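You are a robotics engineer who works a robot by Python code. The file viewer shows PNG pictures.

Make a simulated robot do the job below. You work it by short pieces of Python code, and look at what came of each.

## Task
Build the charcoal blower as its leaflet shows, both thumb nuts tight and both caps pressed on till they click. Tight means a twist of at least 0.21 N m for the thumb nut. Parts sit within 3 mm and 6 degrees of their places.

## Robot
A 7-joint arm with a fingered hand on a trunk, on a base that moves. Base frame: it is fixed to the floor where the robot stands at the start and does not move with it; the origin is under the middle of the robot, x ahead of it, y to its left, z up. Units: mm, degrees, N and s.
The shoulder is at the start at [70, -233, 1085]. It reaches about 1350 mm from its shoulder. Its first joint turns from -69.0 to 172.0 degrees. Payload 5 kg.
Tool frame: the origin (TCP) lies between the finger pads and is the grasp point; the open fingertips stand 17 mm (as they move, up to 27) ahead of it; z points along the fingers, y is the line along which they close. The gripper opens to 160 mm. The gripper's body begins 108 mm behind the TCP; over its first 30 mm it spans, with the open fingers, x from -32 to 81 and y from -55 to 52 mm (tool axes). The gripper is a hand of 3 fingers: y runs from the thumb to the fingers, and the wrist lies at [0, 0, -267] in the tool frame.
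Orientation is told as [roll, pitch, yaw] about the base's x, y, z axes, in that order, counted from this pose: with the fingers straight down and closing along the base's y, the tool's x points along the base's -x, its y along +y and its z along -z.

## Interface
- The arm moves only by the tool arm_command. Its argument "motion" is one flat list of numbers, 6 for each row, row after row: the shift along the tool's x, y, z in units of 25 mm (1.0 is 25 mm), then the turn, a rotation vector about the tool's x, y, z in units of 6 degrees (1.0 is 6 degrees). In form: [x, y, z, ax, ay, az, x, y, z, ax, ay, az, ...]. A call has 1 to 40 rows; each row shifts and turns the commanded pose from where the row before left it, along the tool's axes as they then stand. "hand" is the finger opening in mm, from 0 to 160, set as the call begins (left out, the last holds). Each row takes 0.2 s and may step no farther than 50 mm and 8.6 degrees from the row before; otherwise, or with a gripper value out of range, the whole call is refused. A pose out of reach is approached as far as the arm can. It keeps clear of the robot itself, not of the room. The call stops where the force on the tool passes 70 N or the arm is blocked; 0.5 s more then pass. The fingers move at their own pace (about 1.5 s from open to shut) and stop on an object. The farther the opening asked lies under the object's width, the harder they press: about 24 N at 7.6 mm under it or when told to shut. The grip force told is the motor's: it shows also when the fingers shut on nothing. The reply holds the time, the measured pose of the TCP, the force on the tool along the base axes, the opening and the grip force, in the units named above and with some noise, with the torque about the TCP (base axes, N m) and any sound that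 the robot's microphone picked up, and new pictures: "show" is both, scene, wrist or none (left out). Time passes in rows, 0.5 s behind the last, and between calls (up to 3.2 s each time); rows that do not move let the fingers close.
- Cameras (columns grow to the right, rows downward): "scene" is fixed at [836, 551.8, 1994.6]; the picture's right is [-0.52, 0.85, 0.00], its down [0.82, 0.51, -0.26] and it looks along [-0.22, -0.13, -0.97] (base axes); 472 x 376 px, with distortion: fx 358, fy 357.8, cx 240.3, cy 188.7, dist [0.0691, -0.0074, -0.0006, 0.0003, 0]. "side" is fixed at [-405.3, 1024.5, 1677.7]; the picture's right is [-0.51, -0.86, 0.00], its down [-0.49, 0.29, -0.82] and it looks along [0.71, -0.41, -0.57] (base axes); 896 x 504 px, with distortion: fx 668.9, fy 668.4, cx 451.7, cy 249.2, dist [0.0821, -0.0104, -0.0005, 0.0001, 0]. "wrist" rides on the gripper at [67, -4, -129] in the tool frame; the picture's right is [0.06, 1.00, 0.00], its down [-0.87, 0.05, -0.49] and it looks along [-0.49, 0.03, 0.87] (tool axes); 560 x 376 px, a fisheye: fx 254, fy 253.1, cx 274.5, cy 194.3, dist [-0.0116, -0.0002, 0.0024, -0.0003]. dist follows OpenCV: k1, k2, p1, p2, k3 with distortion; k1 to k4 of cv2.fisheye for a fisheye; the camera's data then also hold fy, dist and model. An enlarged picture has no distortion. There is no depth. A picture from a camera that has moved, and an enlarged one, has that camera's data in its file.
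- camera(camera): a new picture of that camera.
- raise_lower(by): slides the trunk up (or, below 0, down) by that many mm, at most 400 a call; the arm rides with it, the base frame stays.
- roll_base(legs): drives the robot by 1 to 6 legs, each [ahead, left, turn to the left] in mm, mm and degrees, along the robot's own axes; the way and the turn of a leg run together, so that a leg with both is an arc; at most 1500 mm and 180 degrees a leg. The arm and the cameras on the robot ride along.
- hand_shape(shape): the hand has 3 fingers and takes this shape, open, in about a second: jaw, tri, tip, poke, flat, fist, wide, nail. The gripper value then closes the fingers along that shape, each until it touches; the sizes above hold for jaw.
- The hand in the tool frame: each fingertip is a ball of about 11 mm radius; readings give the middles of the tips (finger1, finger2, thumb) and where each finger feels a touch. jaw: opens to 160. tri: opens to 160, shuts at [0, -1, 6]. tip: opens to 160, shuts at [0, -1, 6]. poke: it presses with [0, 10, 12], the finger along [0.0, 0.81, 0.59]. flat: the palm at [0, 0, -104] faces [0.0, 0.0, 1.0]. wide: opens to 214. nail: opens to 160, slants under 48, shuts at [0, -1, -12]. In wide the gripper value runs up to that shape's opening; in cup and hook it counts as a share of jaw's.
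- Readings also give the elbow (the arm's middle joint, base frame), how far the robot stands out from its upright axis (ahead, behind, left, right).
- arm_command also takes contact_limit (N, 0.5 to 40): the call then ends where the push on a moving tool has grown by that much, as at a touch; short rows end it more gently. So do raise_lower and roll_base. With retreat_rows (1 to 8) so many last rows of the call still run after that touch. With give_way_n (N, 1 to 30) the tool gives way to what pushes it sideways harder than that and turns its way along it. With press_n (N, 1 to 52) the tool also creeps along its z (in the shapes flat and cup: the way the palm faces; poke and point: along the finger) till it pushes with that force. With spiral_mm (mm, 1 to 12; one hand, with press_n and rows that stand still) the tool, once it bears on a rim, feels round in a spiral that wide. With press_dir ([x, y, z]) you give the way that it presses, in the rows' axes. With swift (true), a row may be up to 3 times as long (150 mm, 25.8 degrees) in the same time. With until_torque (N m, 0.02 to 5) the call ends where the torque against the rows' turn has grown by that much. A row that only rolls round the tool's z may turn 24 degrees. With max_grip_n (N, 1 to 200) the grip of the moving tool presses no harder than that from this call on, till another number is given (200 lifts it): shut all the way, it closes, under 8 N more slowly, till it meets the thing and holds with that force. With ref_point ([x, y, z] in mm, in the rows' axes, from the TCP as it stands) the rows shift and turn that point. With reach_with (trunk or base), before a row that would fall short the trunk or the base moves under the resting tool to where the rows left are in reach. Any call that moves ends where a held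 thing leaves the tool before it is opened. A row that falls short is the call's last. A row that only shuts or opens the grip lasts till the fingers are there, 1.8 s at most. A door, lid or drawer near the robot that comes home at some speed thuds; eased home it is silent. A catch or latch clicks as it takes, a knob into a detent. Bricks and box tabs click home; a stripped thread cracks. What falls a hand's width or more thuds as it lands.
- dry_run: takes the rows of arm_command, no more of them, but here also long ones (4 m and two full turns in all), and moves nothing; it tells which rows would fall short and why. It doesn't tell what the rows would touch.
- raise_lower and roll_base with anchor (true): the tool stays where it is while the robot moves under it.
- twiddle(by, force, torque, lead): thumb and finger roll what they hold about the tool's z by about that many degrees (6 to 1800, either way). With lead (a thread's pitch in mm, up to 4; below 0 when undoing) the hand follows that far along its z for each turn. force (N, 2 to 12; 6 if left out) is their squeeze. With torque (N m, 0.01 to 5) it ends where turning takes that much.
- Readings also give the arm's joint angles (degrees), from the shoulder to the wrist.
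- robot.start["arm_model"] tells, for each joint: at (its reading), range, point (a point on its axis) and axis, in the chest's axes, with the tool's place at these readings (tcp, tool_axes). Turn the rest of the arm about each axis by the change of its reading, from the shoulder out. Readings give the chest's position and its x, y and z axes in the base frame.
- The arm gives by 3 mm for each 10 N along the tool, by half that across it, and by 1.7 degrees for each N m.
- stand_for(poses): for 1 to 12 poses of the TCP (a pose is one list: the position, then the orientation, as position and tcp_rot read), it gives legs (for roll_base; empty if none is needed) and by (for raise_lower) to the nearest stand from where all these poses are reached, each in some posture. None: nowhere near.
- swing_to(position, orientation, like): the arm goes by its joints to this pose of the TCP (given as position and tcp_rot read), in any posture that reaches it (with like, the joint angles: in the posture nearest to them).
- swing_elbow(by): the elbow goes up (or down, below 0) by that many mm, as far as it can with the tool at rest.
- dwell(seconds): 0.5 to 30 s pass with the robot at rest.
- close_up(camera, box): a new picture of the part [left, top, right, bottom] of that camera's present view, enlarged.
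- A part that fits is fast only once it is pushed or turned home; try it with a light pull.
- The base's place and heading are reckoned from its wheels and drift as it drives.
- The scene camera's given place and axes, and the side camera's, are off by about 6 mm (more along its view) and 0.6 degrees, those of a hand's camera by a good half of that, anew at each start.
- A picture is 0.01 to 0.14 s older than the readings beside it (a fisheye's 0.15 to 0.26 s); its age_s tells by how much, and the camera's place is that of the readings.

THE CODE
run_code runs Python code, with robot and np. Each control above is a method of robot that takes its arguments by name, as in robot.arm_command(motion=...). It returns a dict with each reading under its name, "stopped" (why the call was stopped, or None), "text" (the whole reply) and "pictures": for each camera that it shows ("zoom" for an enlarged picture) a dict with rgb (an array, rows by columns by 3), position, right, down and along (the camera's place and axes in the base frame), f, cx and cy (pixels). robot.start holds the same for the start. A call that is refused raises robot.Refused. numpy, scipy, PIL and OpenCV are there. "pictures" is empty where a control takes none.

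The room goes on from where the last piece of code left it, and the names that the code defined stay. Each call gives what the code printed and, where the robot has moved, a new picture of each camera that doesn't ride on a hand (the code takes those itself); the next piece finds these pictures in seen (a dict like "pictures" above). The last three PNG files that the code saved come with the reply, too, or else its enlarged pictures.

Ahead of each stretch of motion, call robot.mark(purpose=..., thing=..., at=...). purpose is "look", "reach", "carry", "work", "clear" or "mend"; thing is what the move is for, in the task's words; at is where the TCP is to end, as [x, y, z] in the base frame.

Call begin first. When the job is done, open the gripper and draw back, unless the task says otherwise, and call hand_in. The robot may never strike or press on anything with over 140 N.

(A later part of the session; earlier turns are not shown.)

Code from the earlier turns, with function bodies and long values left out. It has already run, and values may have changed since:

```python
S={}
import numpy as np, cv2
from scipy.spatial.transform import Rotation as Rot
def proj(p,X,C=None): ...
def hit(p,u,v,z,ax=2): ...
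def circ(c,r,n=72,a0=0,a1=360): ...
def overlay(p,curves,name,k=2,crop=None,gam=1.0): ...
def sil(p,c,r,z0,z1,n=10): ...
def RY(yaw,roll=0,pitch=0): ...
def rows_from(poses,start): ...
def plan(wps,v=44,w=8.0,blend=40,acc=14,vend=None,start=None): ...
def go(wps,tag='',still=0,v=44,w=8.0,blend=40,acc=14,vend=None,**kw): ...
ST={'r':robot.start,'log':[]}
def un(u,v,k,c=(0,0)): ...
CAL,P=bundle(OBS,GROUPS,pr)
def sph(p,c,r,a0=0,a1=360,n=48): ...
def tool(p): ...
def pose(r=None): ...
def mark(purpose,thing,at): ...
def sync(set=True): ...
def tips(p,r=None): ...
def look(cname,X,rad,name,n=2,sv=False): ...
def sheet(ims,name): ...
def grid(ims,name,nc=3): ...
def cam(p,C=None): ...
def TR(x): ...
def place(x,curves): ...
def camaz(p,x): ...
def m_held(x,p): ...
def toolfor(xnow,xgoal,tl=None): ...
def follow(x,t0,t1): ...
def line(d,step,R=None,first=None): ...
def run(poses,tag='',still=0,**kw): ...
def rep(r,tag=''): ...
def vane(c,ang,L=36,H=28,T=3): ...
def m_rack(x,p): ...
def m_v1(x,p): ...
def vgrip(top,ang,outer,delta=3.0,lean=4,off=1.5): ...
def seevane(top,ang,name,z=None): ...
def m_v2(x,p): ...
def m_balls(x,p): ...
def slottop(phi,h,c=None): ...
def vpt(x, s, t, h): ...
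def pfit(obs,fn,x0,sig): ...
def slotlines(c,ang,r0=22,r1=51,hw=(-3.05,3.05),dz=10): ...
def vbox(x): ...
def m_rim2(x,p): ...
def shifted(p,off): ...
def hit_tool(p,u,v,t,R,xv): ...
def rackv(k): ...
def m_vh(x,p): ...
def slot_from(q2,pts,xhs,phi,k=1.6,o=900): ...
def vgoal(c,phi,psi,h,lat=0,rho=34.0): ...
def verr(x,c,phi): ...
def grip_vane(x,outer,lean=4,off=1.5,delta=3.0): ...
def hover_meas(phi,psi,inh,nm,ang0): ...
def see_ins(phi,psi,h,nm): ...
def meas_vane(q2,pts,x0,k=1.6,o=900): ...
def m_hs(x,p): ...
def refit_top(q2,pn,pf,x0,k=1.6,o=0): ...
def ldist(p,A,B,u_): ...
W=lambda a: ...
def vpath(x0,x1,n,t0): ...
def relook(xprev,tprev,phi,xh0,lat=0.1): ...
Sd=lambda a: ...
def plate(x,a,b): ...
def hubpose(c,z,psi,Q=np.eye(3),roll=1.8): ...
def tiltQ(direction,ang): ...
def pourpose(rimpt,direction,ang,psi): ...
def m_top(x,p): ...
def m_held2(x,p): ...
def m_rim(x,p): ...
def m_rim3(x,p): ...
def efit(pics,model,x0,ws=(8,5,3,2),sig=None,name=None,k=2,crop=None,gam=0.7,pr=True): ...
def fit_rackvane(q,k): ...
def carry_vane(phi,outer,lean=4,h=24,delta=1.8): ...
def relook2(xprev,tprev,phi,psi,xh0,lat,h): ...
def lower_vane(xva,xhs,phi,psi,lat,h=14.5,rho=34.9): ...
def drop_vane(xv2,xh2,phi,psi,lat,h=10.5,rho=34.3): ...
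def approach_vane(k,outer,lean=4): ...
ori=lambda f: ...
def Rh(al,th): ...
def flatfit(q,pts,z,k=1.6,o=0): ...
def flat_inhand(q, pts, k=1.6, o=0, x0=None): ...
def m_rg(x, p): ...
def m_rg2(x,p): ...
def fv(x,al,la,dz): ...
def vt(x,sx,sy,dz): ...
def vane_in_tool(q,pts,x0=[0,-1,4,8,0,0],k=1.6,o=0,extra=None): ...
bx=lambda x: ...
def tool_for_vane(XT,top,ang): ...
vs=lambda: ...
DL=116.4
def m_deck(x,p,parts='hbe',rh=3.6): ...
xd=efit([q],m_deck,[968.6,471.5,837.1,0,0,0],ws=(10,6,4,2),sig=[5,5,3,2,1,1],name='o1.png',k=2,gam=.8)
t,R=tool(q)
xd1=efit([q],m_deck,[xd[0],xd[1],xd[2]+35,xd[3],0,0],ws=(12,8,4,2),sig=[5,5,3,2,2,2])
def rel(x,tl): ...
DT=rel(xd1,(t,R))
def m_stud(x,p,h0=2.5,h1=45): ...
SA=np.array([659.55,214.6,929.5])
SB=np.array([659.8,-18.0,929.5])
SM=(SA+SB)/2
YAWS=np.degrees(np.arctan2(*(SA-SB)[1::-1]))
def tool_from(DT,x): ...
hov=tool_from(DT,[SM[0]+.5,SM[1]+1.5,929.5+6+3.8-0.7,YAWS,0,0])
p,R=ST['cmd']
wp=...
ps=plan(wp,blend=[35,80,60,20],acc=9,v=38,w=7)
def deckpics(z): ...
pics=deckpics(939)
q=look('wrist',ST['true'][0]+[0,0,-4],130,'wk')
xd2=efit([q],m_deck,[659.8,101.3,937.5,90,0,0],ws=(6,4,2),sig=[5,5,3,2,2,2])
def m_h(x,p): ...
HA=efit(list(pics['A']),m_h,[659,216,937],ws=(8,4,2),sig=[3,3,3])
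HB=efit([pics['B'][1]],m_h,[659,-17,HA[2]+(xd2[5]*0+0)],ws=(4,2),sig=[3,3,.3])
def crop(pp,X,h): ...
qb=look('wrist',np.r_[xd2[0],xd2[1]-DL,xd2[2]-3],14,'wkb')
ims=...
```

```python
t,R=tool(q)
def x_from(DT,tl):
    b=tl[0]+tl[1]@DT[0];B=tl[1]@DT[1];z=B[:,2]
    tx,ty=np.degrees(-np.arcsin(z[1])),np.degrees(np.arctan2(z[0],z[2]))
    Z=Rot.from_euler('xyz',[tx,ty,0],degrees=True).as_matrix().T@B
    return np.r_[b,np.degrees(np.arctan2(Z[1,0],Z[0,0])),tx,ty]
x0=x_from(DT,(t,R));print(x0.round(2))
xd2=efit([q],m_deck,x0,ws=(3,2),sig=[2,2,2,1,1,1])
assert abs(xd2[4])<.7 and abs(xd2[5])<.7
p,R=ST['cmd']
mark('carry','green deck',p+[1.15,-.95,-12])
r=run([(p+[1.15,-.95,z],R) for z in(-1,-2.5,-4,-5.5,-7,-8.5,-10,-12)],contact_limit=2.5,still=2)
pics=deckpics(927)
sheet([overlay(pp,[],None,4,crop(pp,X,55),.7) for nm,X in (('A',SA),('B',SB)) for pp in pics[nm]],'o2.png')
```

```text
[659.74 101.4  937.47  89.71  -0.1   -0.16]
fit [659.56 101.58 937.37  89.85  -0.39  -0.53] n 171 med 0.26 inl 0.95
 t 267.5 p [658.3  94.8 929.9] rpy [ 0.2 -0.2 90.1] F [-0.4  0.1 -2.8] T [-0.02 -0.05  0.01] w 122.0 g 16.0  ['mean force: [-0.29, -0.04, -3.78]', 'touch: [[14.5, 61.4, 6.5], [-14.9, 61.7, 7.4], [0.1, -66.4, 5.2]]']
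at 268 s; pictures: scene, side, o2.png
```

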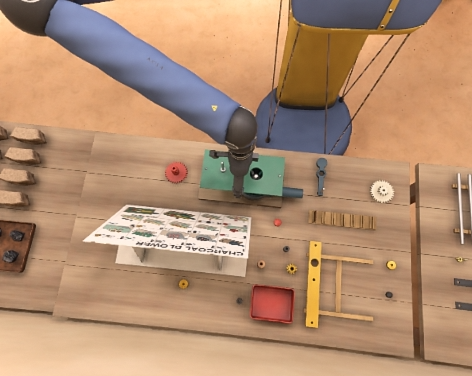

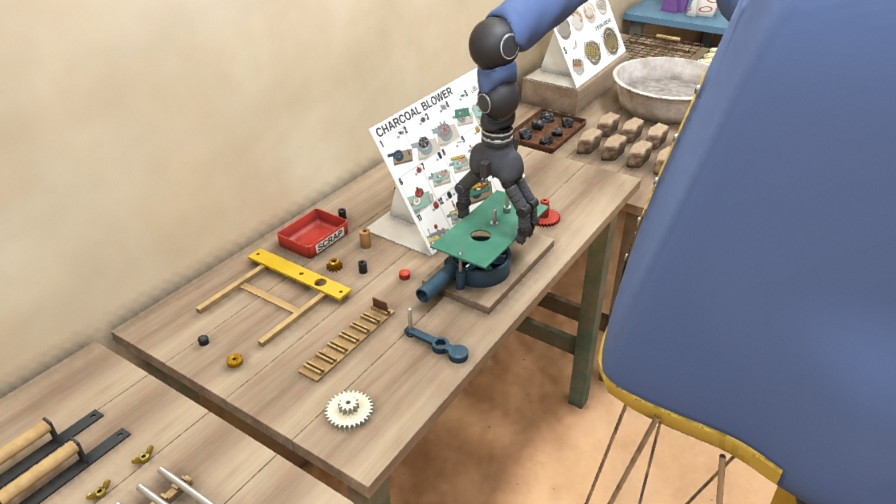

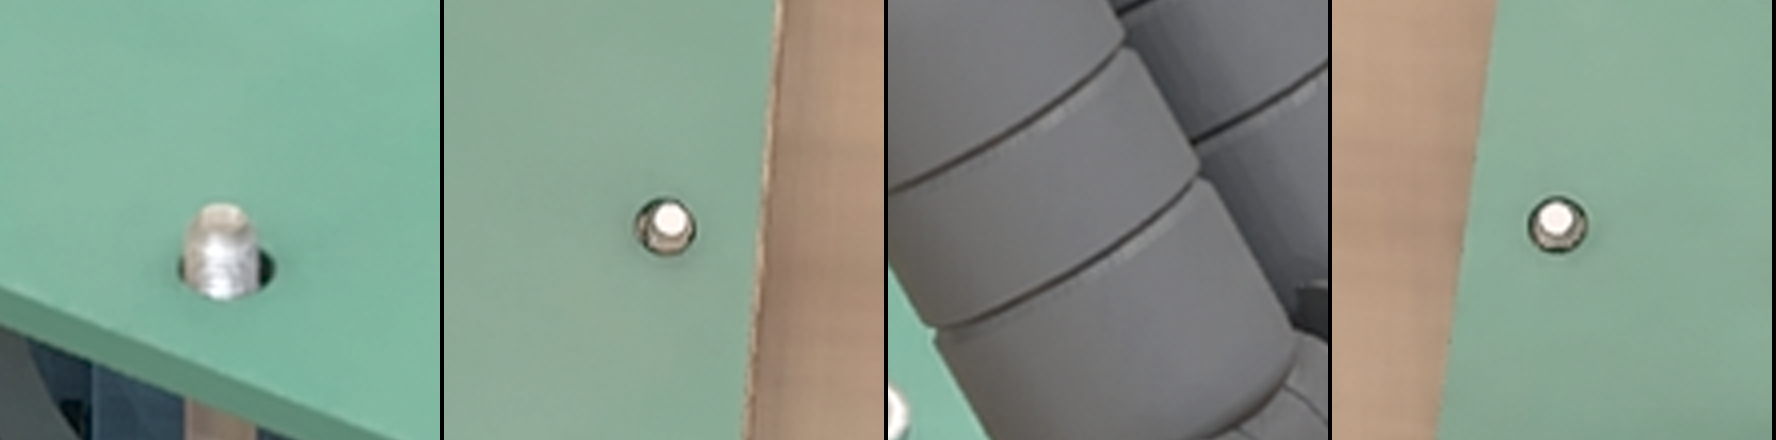

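```python
p,R=ST['cmd'];z0=pose()[0][2]
mark('carry','green deck',p+[0,0,-41])
r=run([(p+[0.2,0,-z],R) for z in(3,7,12,17,22,27,31,34,36.5,38.5,40,41,42)],contact_limit=3.5,still=2)
print('down',z0-pose()[0][2])
a=look('side',[660,130,885],110,'sk')
sheet([overlay(a,[],None,1.6,None,.6)],'o1.png')
```

```text
t 271.0 p [659.7  95.9 889.4] rpy [ 0.3 -0.2 90.1] F [ 0.5  0.8 -2.7] T [0.02 0.07 0.  ] w 121.7 g 16.3 STOP stopped in row 15: the force on the tool changed by as much as was asked; the commanded pose now lies on the row's line, as far along as the tool got ['mean force: [0.19, -0.77, -0.64]', 'touch: [[15.3, 62.5, 7.7], [-15.2, 61.3, 5.9], [-0.2, -65.3, 4.9]]']
down 40.5
at 271 s; pictures: scene, side, o1.png
```

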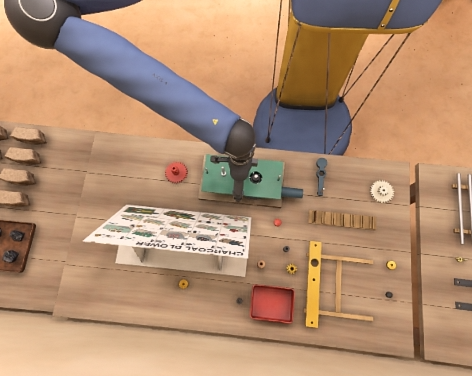

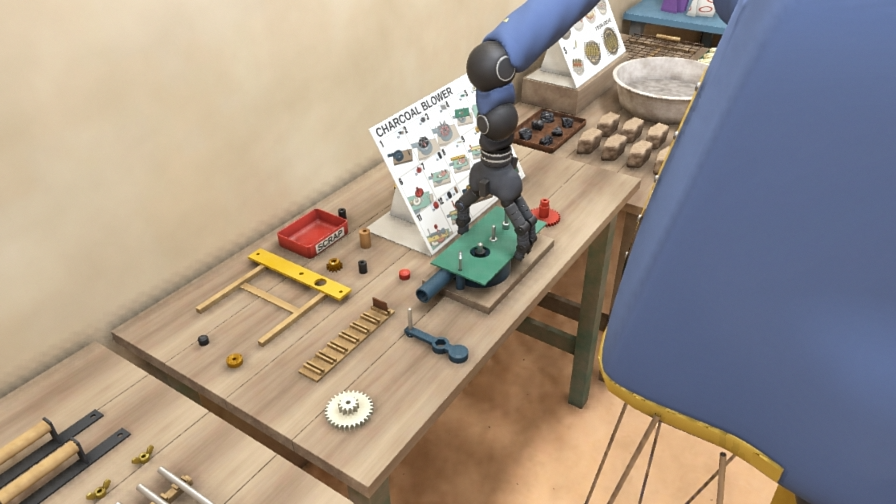

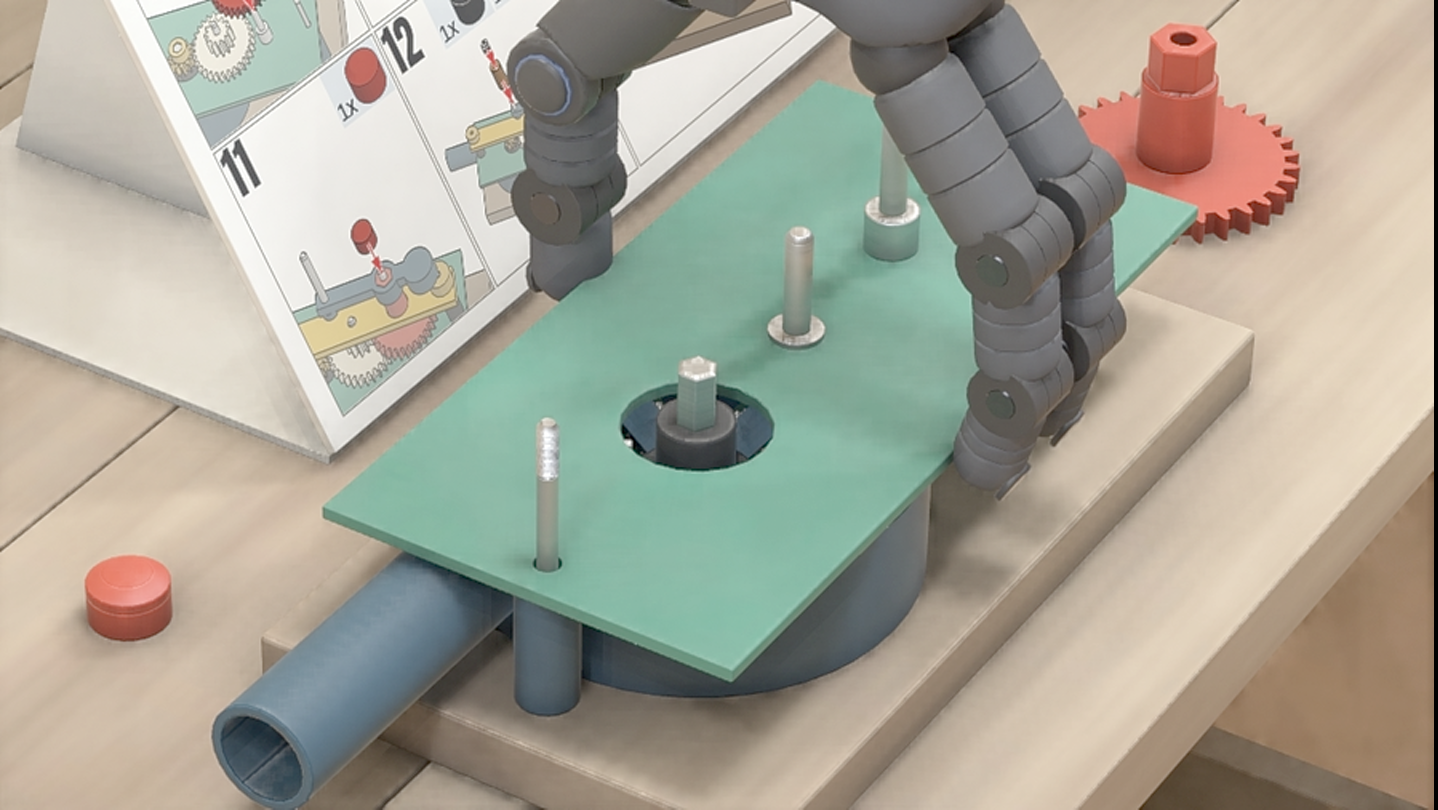

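```python
W0=np.array([647.0,566.1,835]);PN=np.array([933.0,284.1,831])
a1=look('side',W0,30,'s_w');b1=look('scene',W0,30,'c_w');a2=look('side',PN,20,'s_p');b2=look('scene',PN,20,'c_p')
sheet([overlay(a1,[],None,2.6,crop(a1,W0,165),.9),overlay(b1,[],None,4,crop(b1,W0,107),.9)],'o1.png')
sheet([overlay(a2,[],None,6,crop(a2,PN,70),.7),overlay(b2,[],None,9,crop(b2,PN,47),.7)],'o2.png')
print(crop(a1,W0,165),crop(b1,W0,107),crop(a2,PN,70),crop(b2,PN,47))
```

```text
(283, 87, 613, 417) (130, 81, 344, 295) (377, 182, 517, 322) (189, 141, 283, 235)
at 271 s; pictures: o1.png, o2.png
```

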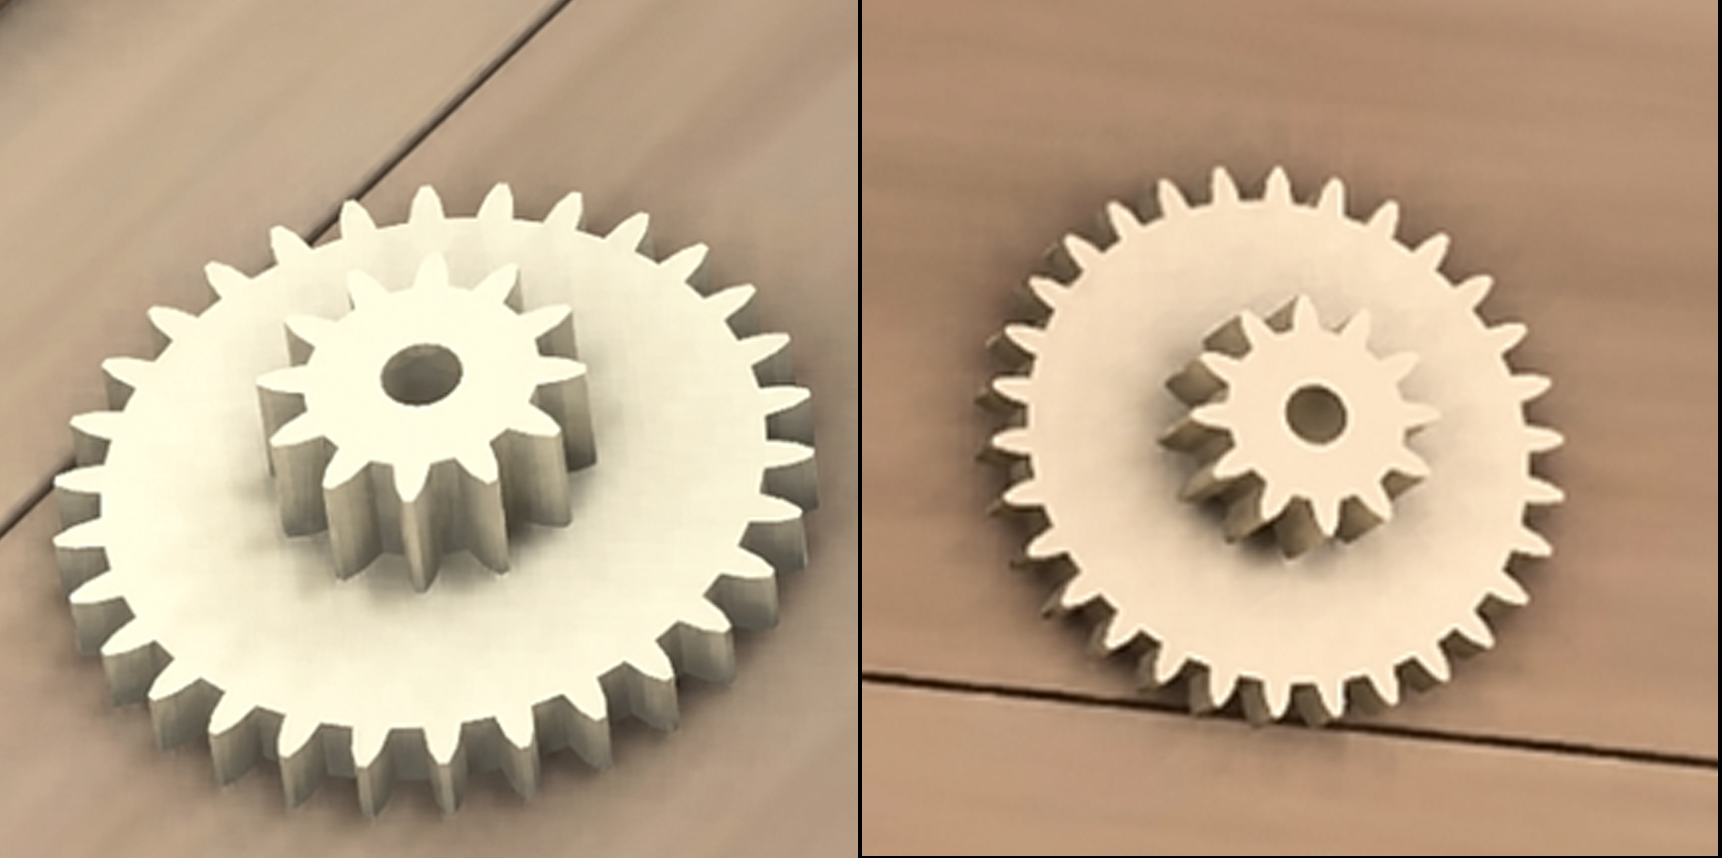

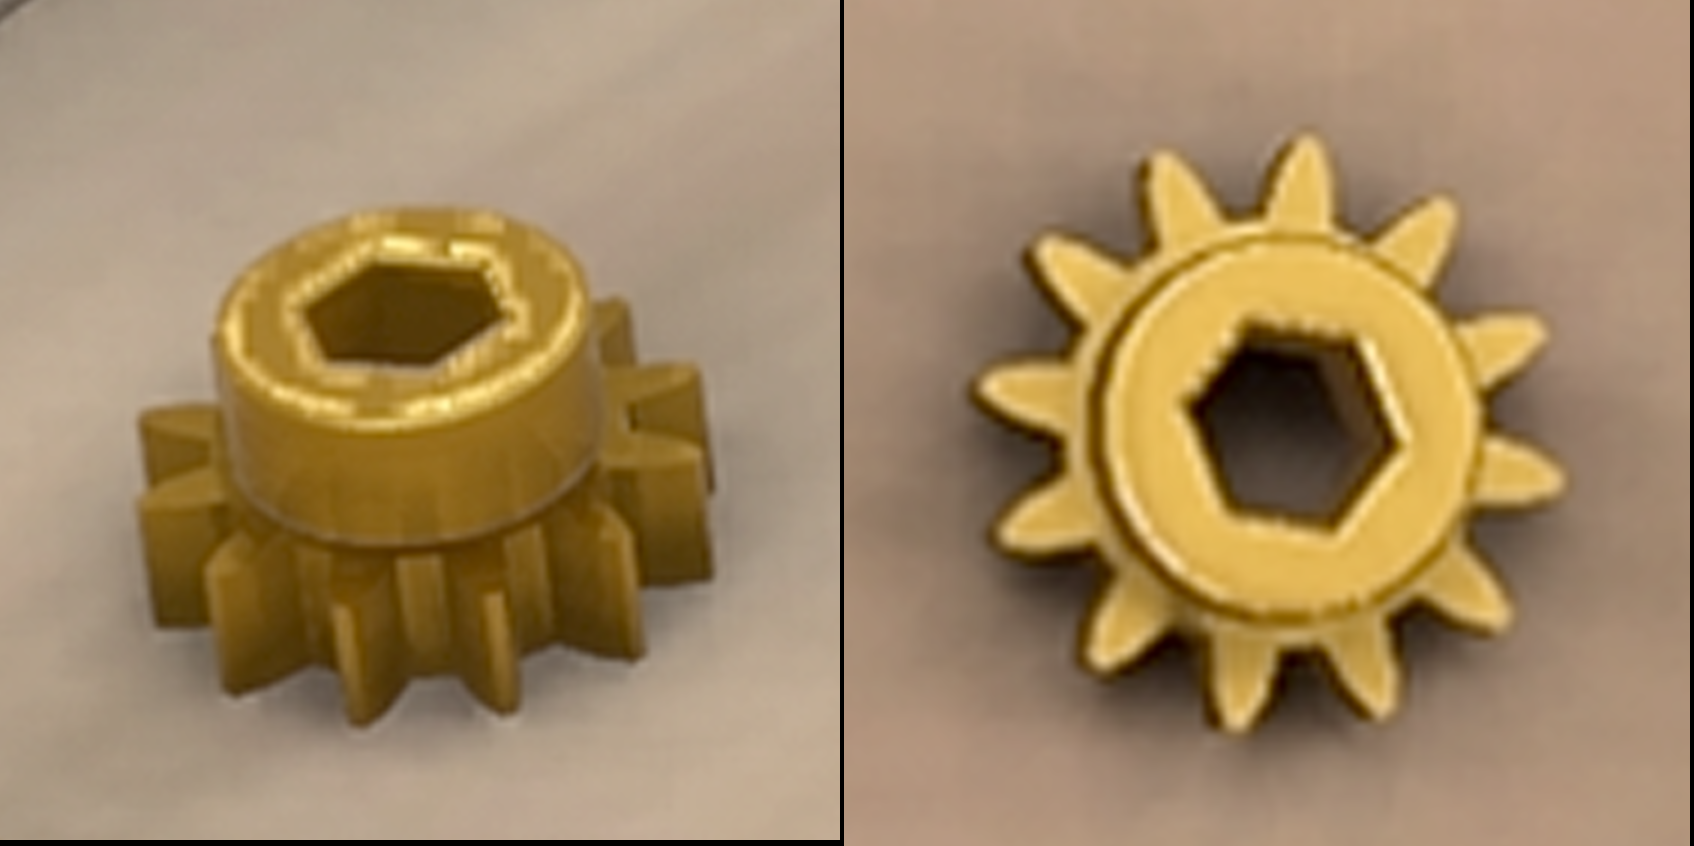

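```python
def tipfn(N):
    return lambda x,i,dz=0,r=None: np.array([[x[0]+x[4]*np.cos(np.radians(x[3]+360/N*i)),x[1]+x[4]*np.sin(np.radians(x[3]+360/N*i)),x[2]-(x[5] if dz else 0)]])
def tipsfit(items,N,x0,sig):
    # items: (pic,(u,v),lower)
    x=np.array(x0,float)
    for it in range(2):
        obs=[]
        for pp,uv_,lo in items:
            X=hit(pp,*uv_,x[2]-(x[5] if lo else 0));a_=np.degrees(np.arctan2(X[1]-x[1],X[0]-x[0]))
            if it==0 and not obs: x[3]=a_%(360/N)
            obs.append((pp,(round((a_-x[3])/(360/N)),lo),np.array(uv_),1))
        x=pfit(obs,tipfn(N),x,sig)
    return x
U=lambda pp,c0,k,o: (lambda u,v,lo=0:(pp,un(u-o,v,k,c0),lo))
s=U(a1,(283,87),2.6,0);c=U(b1,(130,81),4,862)
big=[c(1564,439),c(1279,166),c(992,440),c(1277,716),c(1493,277),c(1064,604),c(1065,235),c(1528,601),s(56,481),s(429,186),s(812,452),s(446,763),s(448,811,1),s(152,695),s(733,626),s(736,680,1),s(208,264),s(706,245)]
xb=tipsfit(big,32,[647,566,830.5,0,40.5,8],[5,5,5,10,5,5])
sm=[c(1440,414),c(1302,295),c(1192,415),c(1330,535),c(1419,354),c(1214,477),s(258,381),s(586,371),s(437,254),s(408,499),s(423,589,1),s(558,431),s(572,523,1),s(329,486)]
xsm=tipsfit(sm,12,[647,566,843.8,0,17,13],[5,5,5,10,5,5])
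s=U(a2,(377,182),6,0);c=U(b2,(189,141),9,844)
pn=[c(1310,135),c(1566,482),c(1238,733),c(976,385),c(1452,201),c(1096,668),c(1508,627),c(1036,236),s(343,603),s(360,724,1),s(494,598),s(510,714,1),s(141,500),s(702,453),s(712,577,1)]
xp=tipsfit(pn,12,[933,284,830.5,0,16,9],[5,5,5,10,5,5])
hx=[c(1248,325),c(1363,335),c(1403,438),c(1335,537),c(1222,520),c(1184,405),s(378,260),s(478,266),s(512,312),s(434,368),s(322,360),s(296,312)]
xh=tipsfit(hx,6,[933,284,839.4,0,6,9],[5,5,5,10,5,5])
print('hub r',np.linalg.norm(hit(b2,*un(1478-844,425,9,(189,141)),839.4)-hit(b2,*un(1103-844,425,9,(189,141)),839.4))/2,'white bore',np.linalg.norm(hit(b1,*un(1347-862,414,4,(130,81)),843.8)-hit(b1,*un(1285-862,414,4,(130,81)),843.8)))
```

```text
pfit [646.19 565.79 830.76   6.42  39.38   7.05] [  0.1  -2.3  -7.4  -2.1   0.5  -1.6  -6.   -2.7   1.4   0.1  -1.6  -4.2  -1.9   0.9   1.6  -4.2   1.9   5.    7.   -3.1   3.9 -10.2  -3.1  -1.9  -1.3  -2.7
   4.6  -0.3  -7.5   6.8  -6.5   3.7 -10.2   7.    1.2  -3.6]
pfit [646.48 565.41 830.23   6.66  39.41   7.09] [ -1.   -1.9   5.2  -0.3  -0.6  -0.7  -6.8  -2.    0.2   0.5  -2.5  -3.3  -3.1   1.8   0.7  -3.8   2.1   5.4   6.7  -3.1   4.2 -10.7  -2.2  -1.9  -0.4  -2.6
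   5.3  -0.   -6.7   6.4  -5.8   3.4 -10.3   7.3   1.1  -3.9]
pfit [647.03 566.06 843.44   6.18  16.84  13.66] [-0.1  0.1  0.4  0.2  0.2  0.  -0.3 -0.1 -0.6  0.2  0.4 -0.6  0.6 -0.1  0.1 -0.8 -0.2 -0.8  0.5  0.7 -0.3  0.6  0.2  0.5 -0.7 -0.5 -0.2  0.3]
pfit [647.03 566.06 843.44   6.18  16.84  13.67] [-0.1  0.1  0.4  0.2  0.2  0.  -0.3 -0.1 -0.6  0.2  0.4 -0.6  0.6 -0.1  0.1 -0.8 -0.2 -0.8  0.5  0.7 -0.3  0.6  0.2  0.5 -0.7 -0.5 -0.2  0.3]
pfit [933.13 284.28 830.36  26.33  17.02   8.82] [ 0.4  0.6 -0.1  0.4 -0.3 -0.2  0.9 -0.1  0.1  0.4 -0.1 -0.2 -0.1 -0.   0.8  0.8 -0.   0.6 -0.1  0.4  0.2 -0.8  0.3 -0.  -0.5  0.2  0.3  0.1  1.2 -0.6]
pfit [933.13 284.28 830.36  26.33  17.02   8.82] [ 0.4  0.6 -0.1  0.4 -0.3 -0.2  0.9 -0.1  0.1  0.4 -0.1 -0.2 -0.1 -0.   0.8  0.8 -0.   0.6 -0.1  0.4  0.2 -0.8  0.3 -0.  -0.5  0.2  0.3  0.1  1.2 -0.6]
pfit [933.17 284.29 839.12  27.59   6.36   9.  ] [ 0.3 -0.  -0.3  0.7  0.2  0.9  0.5 -0.3  0.8 -0.2  0.2  0.9 -0.4 -1.   0.6 -0.9 -0.1  1.2  0.1  0.6  1.1  0.9  0.5 -0.9]
pfit [933.17 284.29 839.12  27.59   6.36   9.  ] [ 0.3 -0.  -0.3  0.7  0.2  0.9  0.5 -0.3  0.8 -0.2  0.2  0.9 -0.4 -1.   0.6 -0.9 -0.1  1.2  0.1  0.6  1.1  0.9  0.5 -0.9]
hub r 10.816479385117523 white bore 8.463600955423425
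at 271 s; pictures: none, as the robot has not moved
```

```python
def countteeth(pp,c,r,name=''):
    a_=np.arange(0,360,.5);X=np.c_[c[0]+r*np.cos(np.radians(a_)),c[1]+r*np.sin(np.radians(a_)),np.full(len(a_),c[2])]
    uv=proj(pp,X).astype(np.float32);g=pp['rgb'].astype(np.float32).mean(2) if not name else pp['rgb'][...,0].astype(np.float32)-pp['rgb'][...,1]
    v=cv2.remap(g,uv[:,0][None],uv[:,1][None],cv2.INTER_LINEAR)[0];F=np.fft.rfft(v-v.mean());N=np.abs(F[8:40]).argmax()+8
    return N,(-np.degrees(np.angle(F[N]))/N)%(360/N)
print(countteeth(b1,[647.03,566.06,829.8],37.5),countteeth(b1,[647.03,566.06,843.4],14.5))
xb=tipsfit(big,31,[647,566,830,0,40.1,8],[5,5,5,10,5,5])
print(countteeth(S['c_gear2'],[650.4,-134.2,828.5],37,'r'))
```

```text
(30, 0.18504970868428547) (12, 5.895502090454102)
pfit [646.93 564.98 830.11   3.25  39.39   8.26] [-1.8 -0.6  1.8  0.1 -0.4  6.5  2.2 -0.1 -1.2  0.7  2.2  3.7  2.6 -3.6 -1.2 -1.4  2.4 -0.5 -9.3 -2.2  2.8  3.8 -0.8 -3.7  1.4 -1.4  3.7 -2.7 -3.4  1.6 -2.1
  1.5 -3.3  0.5 12.   3. ]
pfit [646.93 564.98 830.11   3.25  39.39   8.26] [-1.8 -0.6  1.8  0.1 -0.4  6.5  2.2 -0.1 -1.2  0.7  2.2  3.7  2.6 -3.6 -1.2 -1.4  2.4 -0.5 -9.3 -2.2  2.8  3.8 -0.8 -3.7  1.4 -1.4  3.7 -2.7 -3.4  1.6 -2.1
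  1.5 -3.3  0.5 12.   3. ]
(30, 9.749678802490234)
at 271 s; pictures: none, as the robot has not moved
```

```python
p,R=ST['cmd']
mark('clear','green deck',p+[10,30,95])
r=run([(p,R),(p,R)]+plan([(p+[0,0,70],R),(p+[10,30,95],R)],blend=20),hand=138)
PN=np.array([933.3,287.5,821.5-1.0]);psi=86.8
def grip_pose(c,zball,psi,T=(-0.2,3.0),roll=0.0):
    Rr=RY(psi,roll);return np.array([c[0],c[1],zball])-Rr@[T[0],T[1],6.0],Rr
g=grip_pose(PN,PN[2]+18.1,psi,roll=-0.3);hov=g[0]+[0,0,22]
mark('reach','brass pinion',hov)
r=go([(np.array([850,260,975.]),g[1]),(hov+[0,0,70],g[1]),(hov,g[1])],blend=[60,40],hand=27,still=2);sync();print(r['fingertips'])
q=look('wrist',PN+[0,0,14],36,'wp');a=look('side',PN+[0,0,25],50,'sp')
sheet([overlay(q,[],None,1.6,None,.7),overlay(a,[],None,1.7,(200,0,700,506),.6)],'o1.png')
```

```text
t 274.1 p [667.7 125.2 983.3] rpy [ 0.2 -0.2 90.1] F [ 0.6 -0.6 -0.6] T [0.   0.01 0.  ] w 137.4 g 0.0  []
 t 277.2 p [935.5 287.8 864.9] rpy [-0.2 -0.2 86.6] F [ 1.  -0.4 -0.7] T [ 0.01 -0.02  0.01] w 26.5 g 0.0  ['mean force: [0.3, -0.42, -0.2]']
true [936.3 287.  865.3] [-0.24 -0.22 86.74] -cmd [ 0.  -0.1 -1.3] -read [ 0.8 -0.8  0.4]
[[15.5, 23.6, 7.2], [-13.9, 24.4, 6.3], [0.3, -25.0, 5.4]]
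at 277 s; pictures: scene, side, o1.png
```

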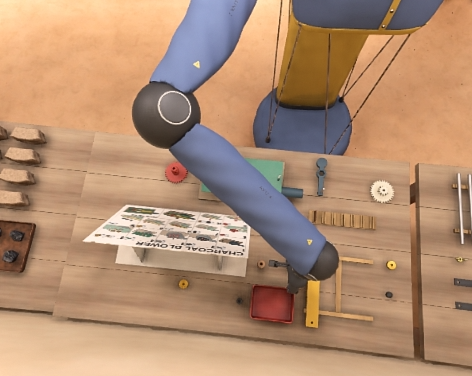

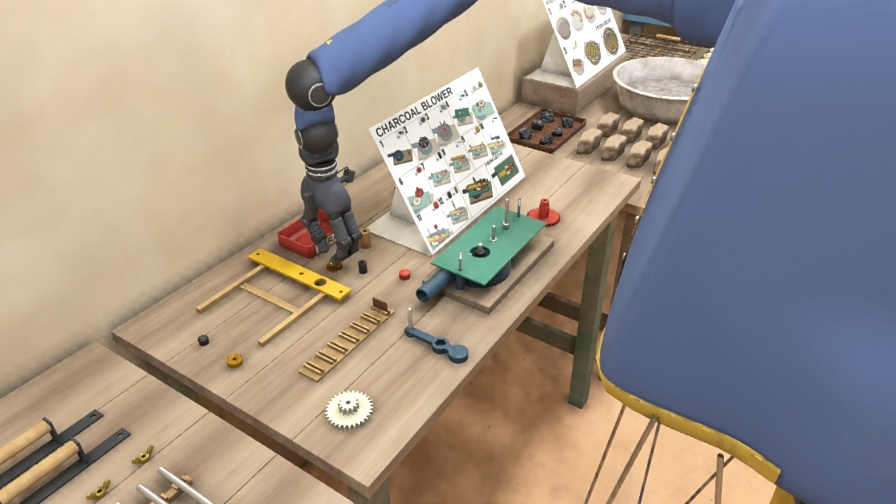

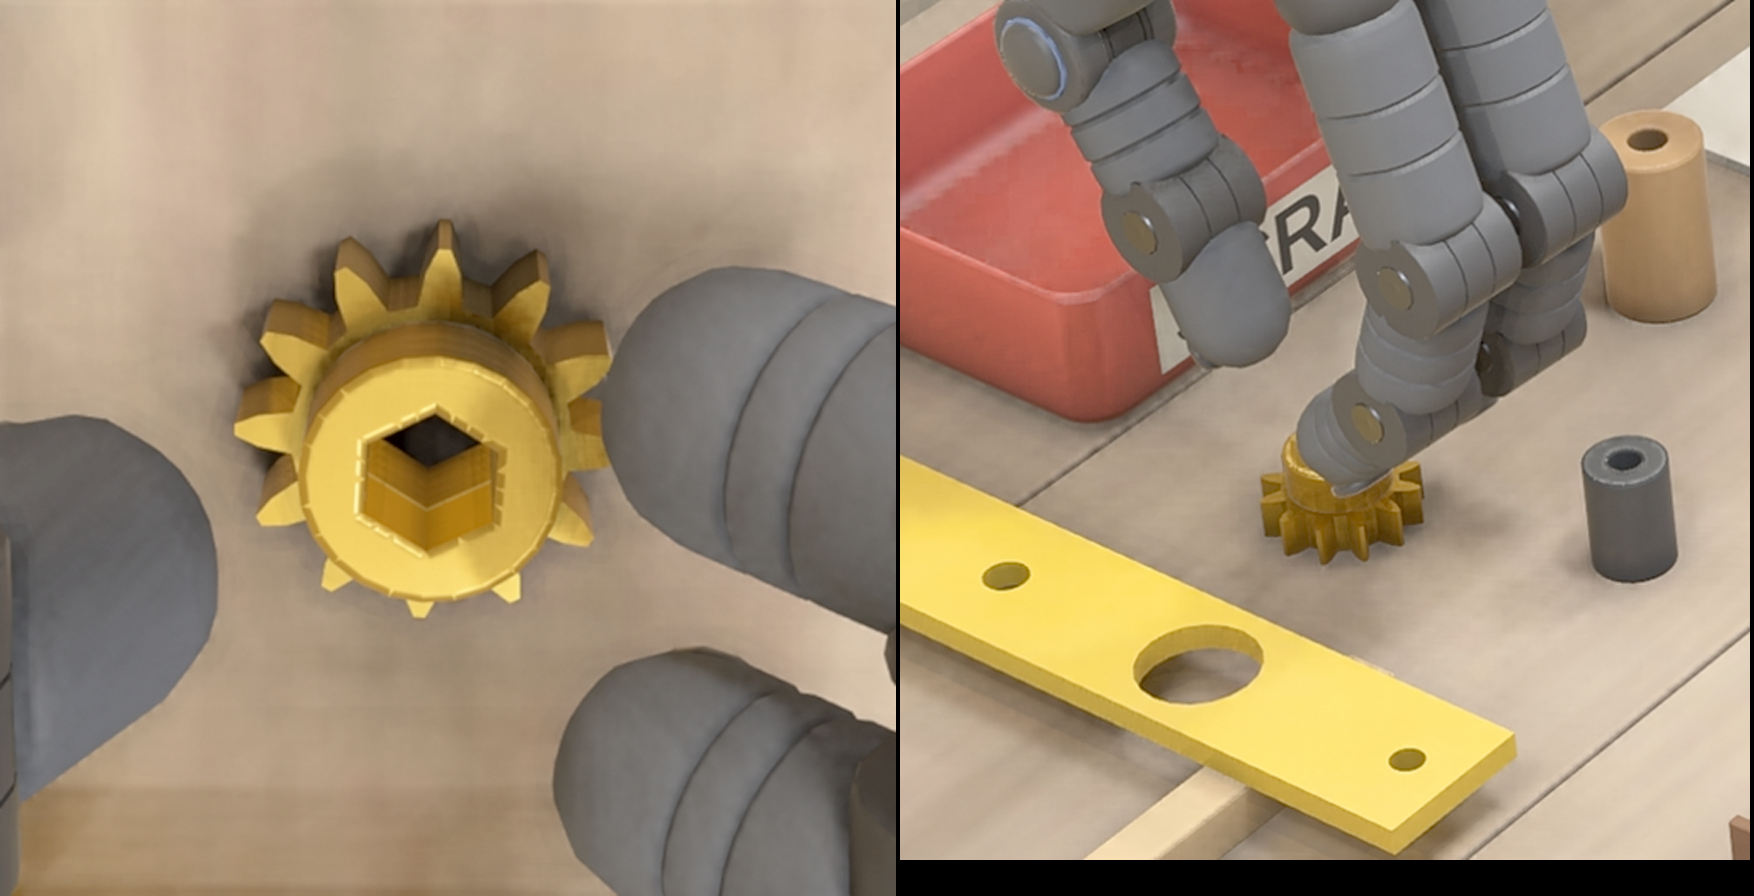

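```python
w=U(q,(0,0),1.6,0)
pts=[w(444,252),w(341,268),w(263,339),w(236,427),w(259,518),w(327,587),w(420,616),w(516,600),w(590,542),w(543,284),w(446,220,1),w(346,237,1),w(540,251,1)]
xpw=tipsfit(pts,12,[933.3,287.5,829.3,0,17.0,8.8],[5,5,3,10,.1,.2])
off=xpw[:3]-xp[:3];print('wrist-fixed',off)
T=tips(q)
sheet([overlay(q,[circ(xpw[:3]+[0,0,8.8],10.8,48)]+[sph(q,c_,r_) for c_,r_ in zip(T,(10.8,10.8,11.7))],None,1.6,None,.7),overlay(a,[circ(xp[:3],17,48)]+[sph(a,c_-off,r_) for c_,r_ in zip(T,(10.8,10.8,11.7))],None,3.4,(320,90,580,350),.6)],'o1.png')
```

```text
pfit [934.76 287.84 828.68  -3.34  16.98   8.88] [ 0.2 -1.3 -0.3  1.1  0.6 -1.6 -0.3  1.   0.4  1.1 -0.   0.1 -0.4 -0.2 -0.9 -0.5 -0.  -0.4  0.7 -0.2 -0.5 -0.4 -0.   0.9  0.5  0.5]
pfit [934.76 287.83 828.71  -3.34  16.97   8.94] [ 0.2 -1.2 -0.3  1.2  0.7 -1.6 -0.3  1.   0.4  1.1 -0.   0.1 -0.4 -0.2 -1.  -0.5 -0.1 -0.4  0.7 -0.1 -0.5 -0.5  0.   0.8  0.4  0.4]
wrist-fixed [ 1.62893492  3.54492252 -1.64546511]
at 277 s; pictures: o1.png
```

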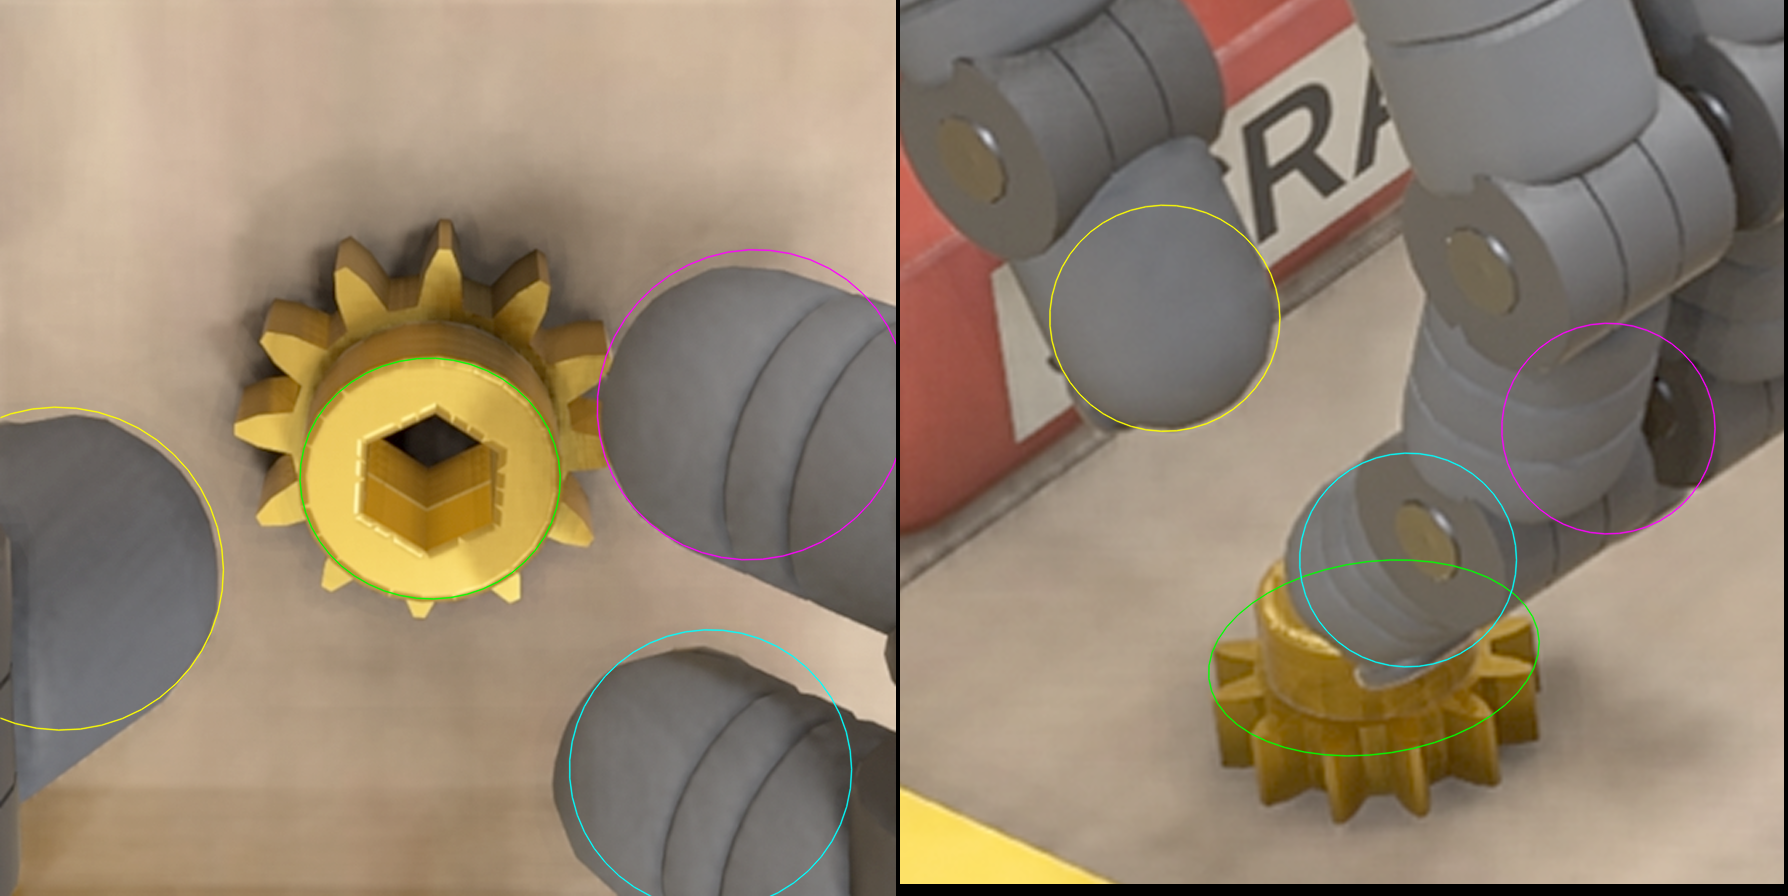

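```python
ST['cmd']=(tool(q)[0],ST['cmd'][1])
g=grip_pose(xpw,xpw[2]+9.5,86.7,T=(-0.2,2.4),roll=-0.3)
mark('reach','brass pinion',g[0])
r=go([(g[0]+[0,0,9],g[1]),g],v=9,blend=4,acc=5)
r=run([],still=3,hand=0,max_grip_n=9);print(r['fingertips'])
q=look('wrist',xpw[:3]+[0,0,5],36,'wp');a=look('side',xp[:3]+[0,0,10],30,'sp')
sheet([overlay(q,[circ(xpw[:3]+[0,0,8.8],10.8,48)],None,1.6,None,.7),overlay(a,[],None,2.4,(260,60,640,430),.6)],'o1.png')
```

```text
t 278.4 p [936.9 288.1 843.7] rpy [-0.3  0.2 86.7] F [0.4 0.5 0.3] T [-0.01  0.03 -0.04] w 26.5 g 0.2  []
 t 279.8 p [936.7 288.8 844.5] rpy [-0.2  0.2 86.7] F [-1.6 -0.4  2.5] T [-0.03  0.04 -0.02] w 9.6 g 8.7  ['mean force: [0.03, -0.06, 1.27]', 'touch: [[11.6, 9.8, 12.9], [-11.3, 9.4, 12.6], [0.0, -9.0, 7.1]]']
[[14.3, 13.4, 5.5], [-15.3, 13.0, 5.8], [-1.1, -17.1, 4.8]]
at 280 s; pictures: scene, side, o1.png
```

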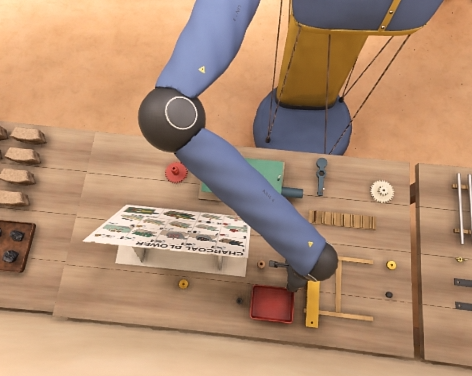

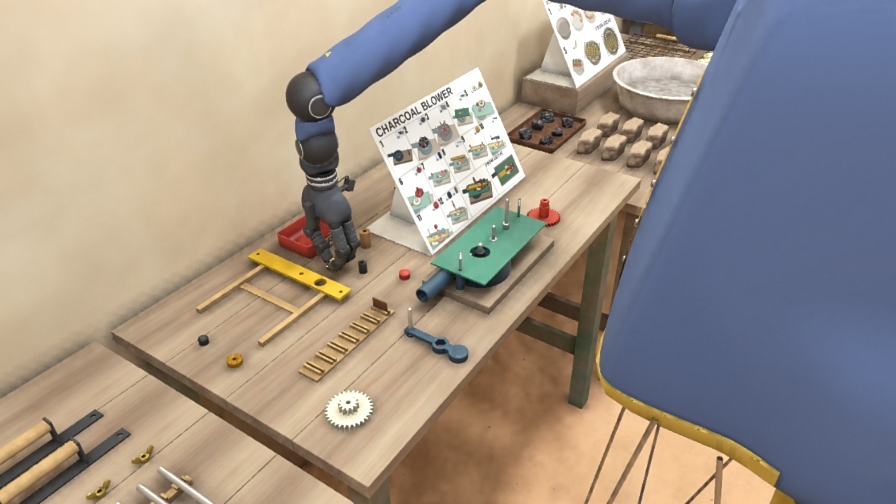

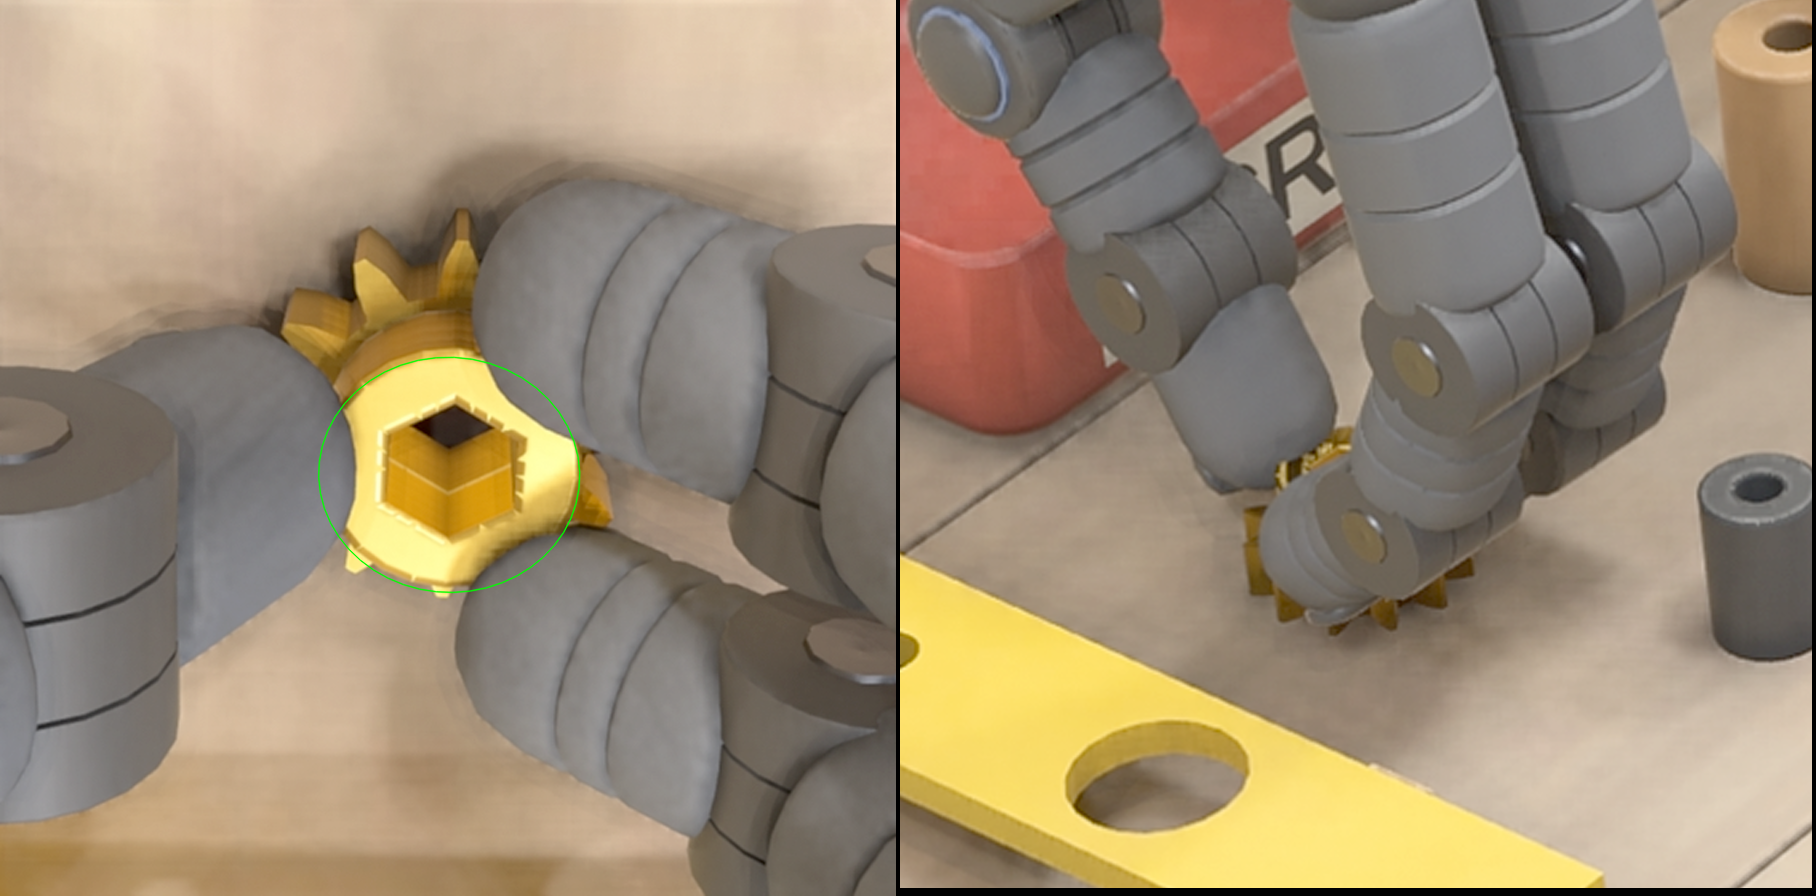

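```python
p,R=ST['cmd']
mark('carry','brass pinion',p+[0,0,28])
r=run([(p+[0,0,z],R) for z in(2,5,11,19,25,28)],still=2);sync();t,R=ST['true'];print(r['fingertips'])
q=look('wrist',t+R@[0,2,10],30,'wp');a=look('side',t+R@[0,2,14],30,'sp')
sheet([overlay(q,[],None,1.6,None,.8),overlay(a,[],None,2.4,(260,60,640,430),.6)],'o1.png')
```

```text
t 281.2 p [936.9 288.9 857.9] rpy [-0.3  0.2 86.7] F [ 0.5  1.  -1.2] T [-0.01  0.06 -0.02] w 0.0 g 6.0 STOP stopped in row 5: the held thing left the tool; the commanded pose is now the measured one []
true [937.9 288.3 858.8] [-0.34  0.15 86.71] -cmd [0.7 0.7 1.2] -read [ 1.1 -0.6  0.9]
[[14.6, 7.6, 6.1], [-14.8, 8.5, 5.8], [0.8, -9.8, 5.3]]
at 281 s; pictures: scene, side, o1.png
```

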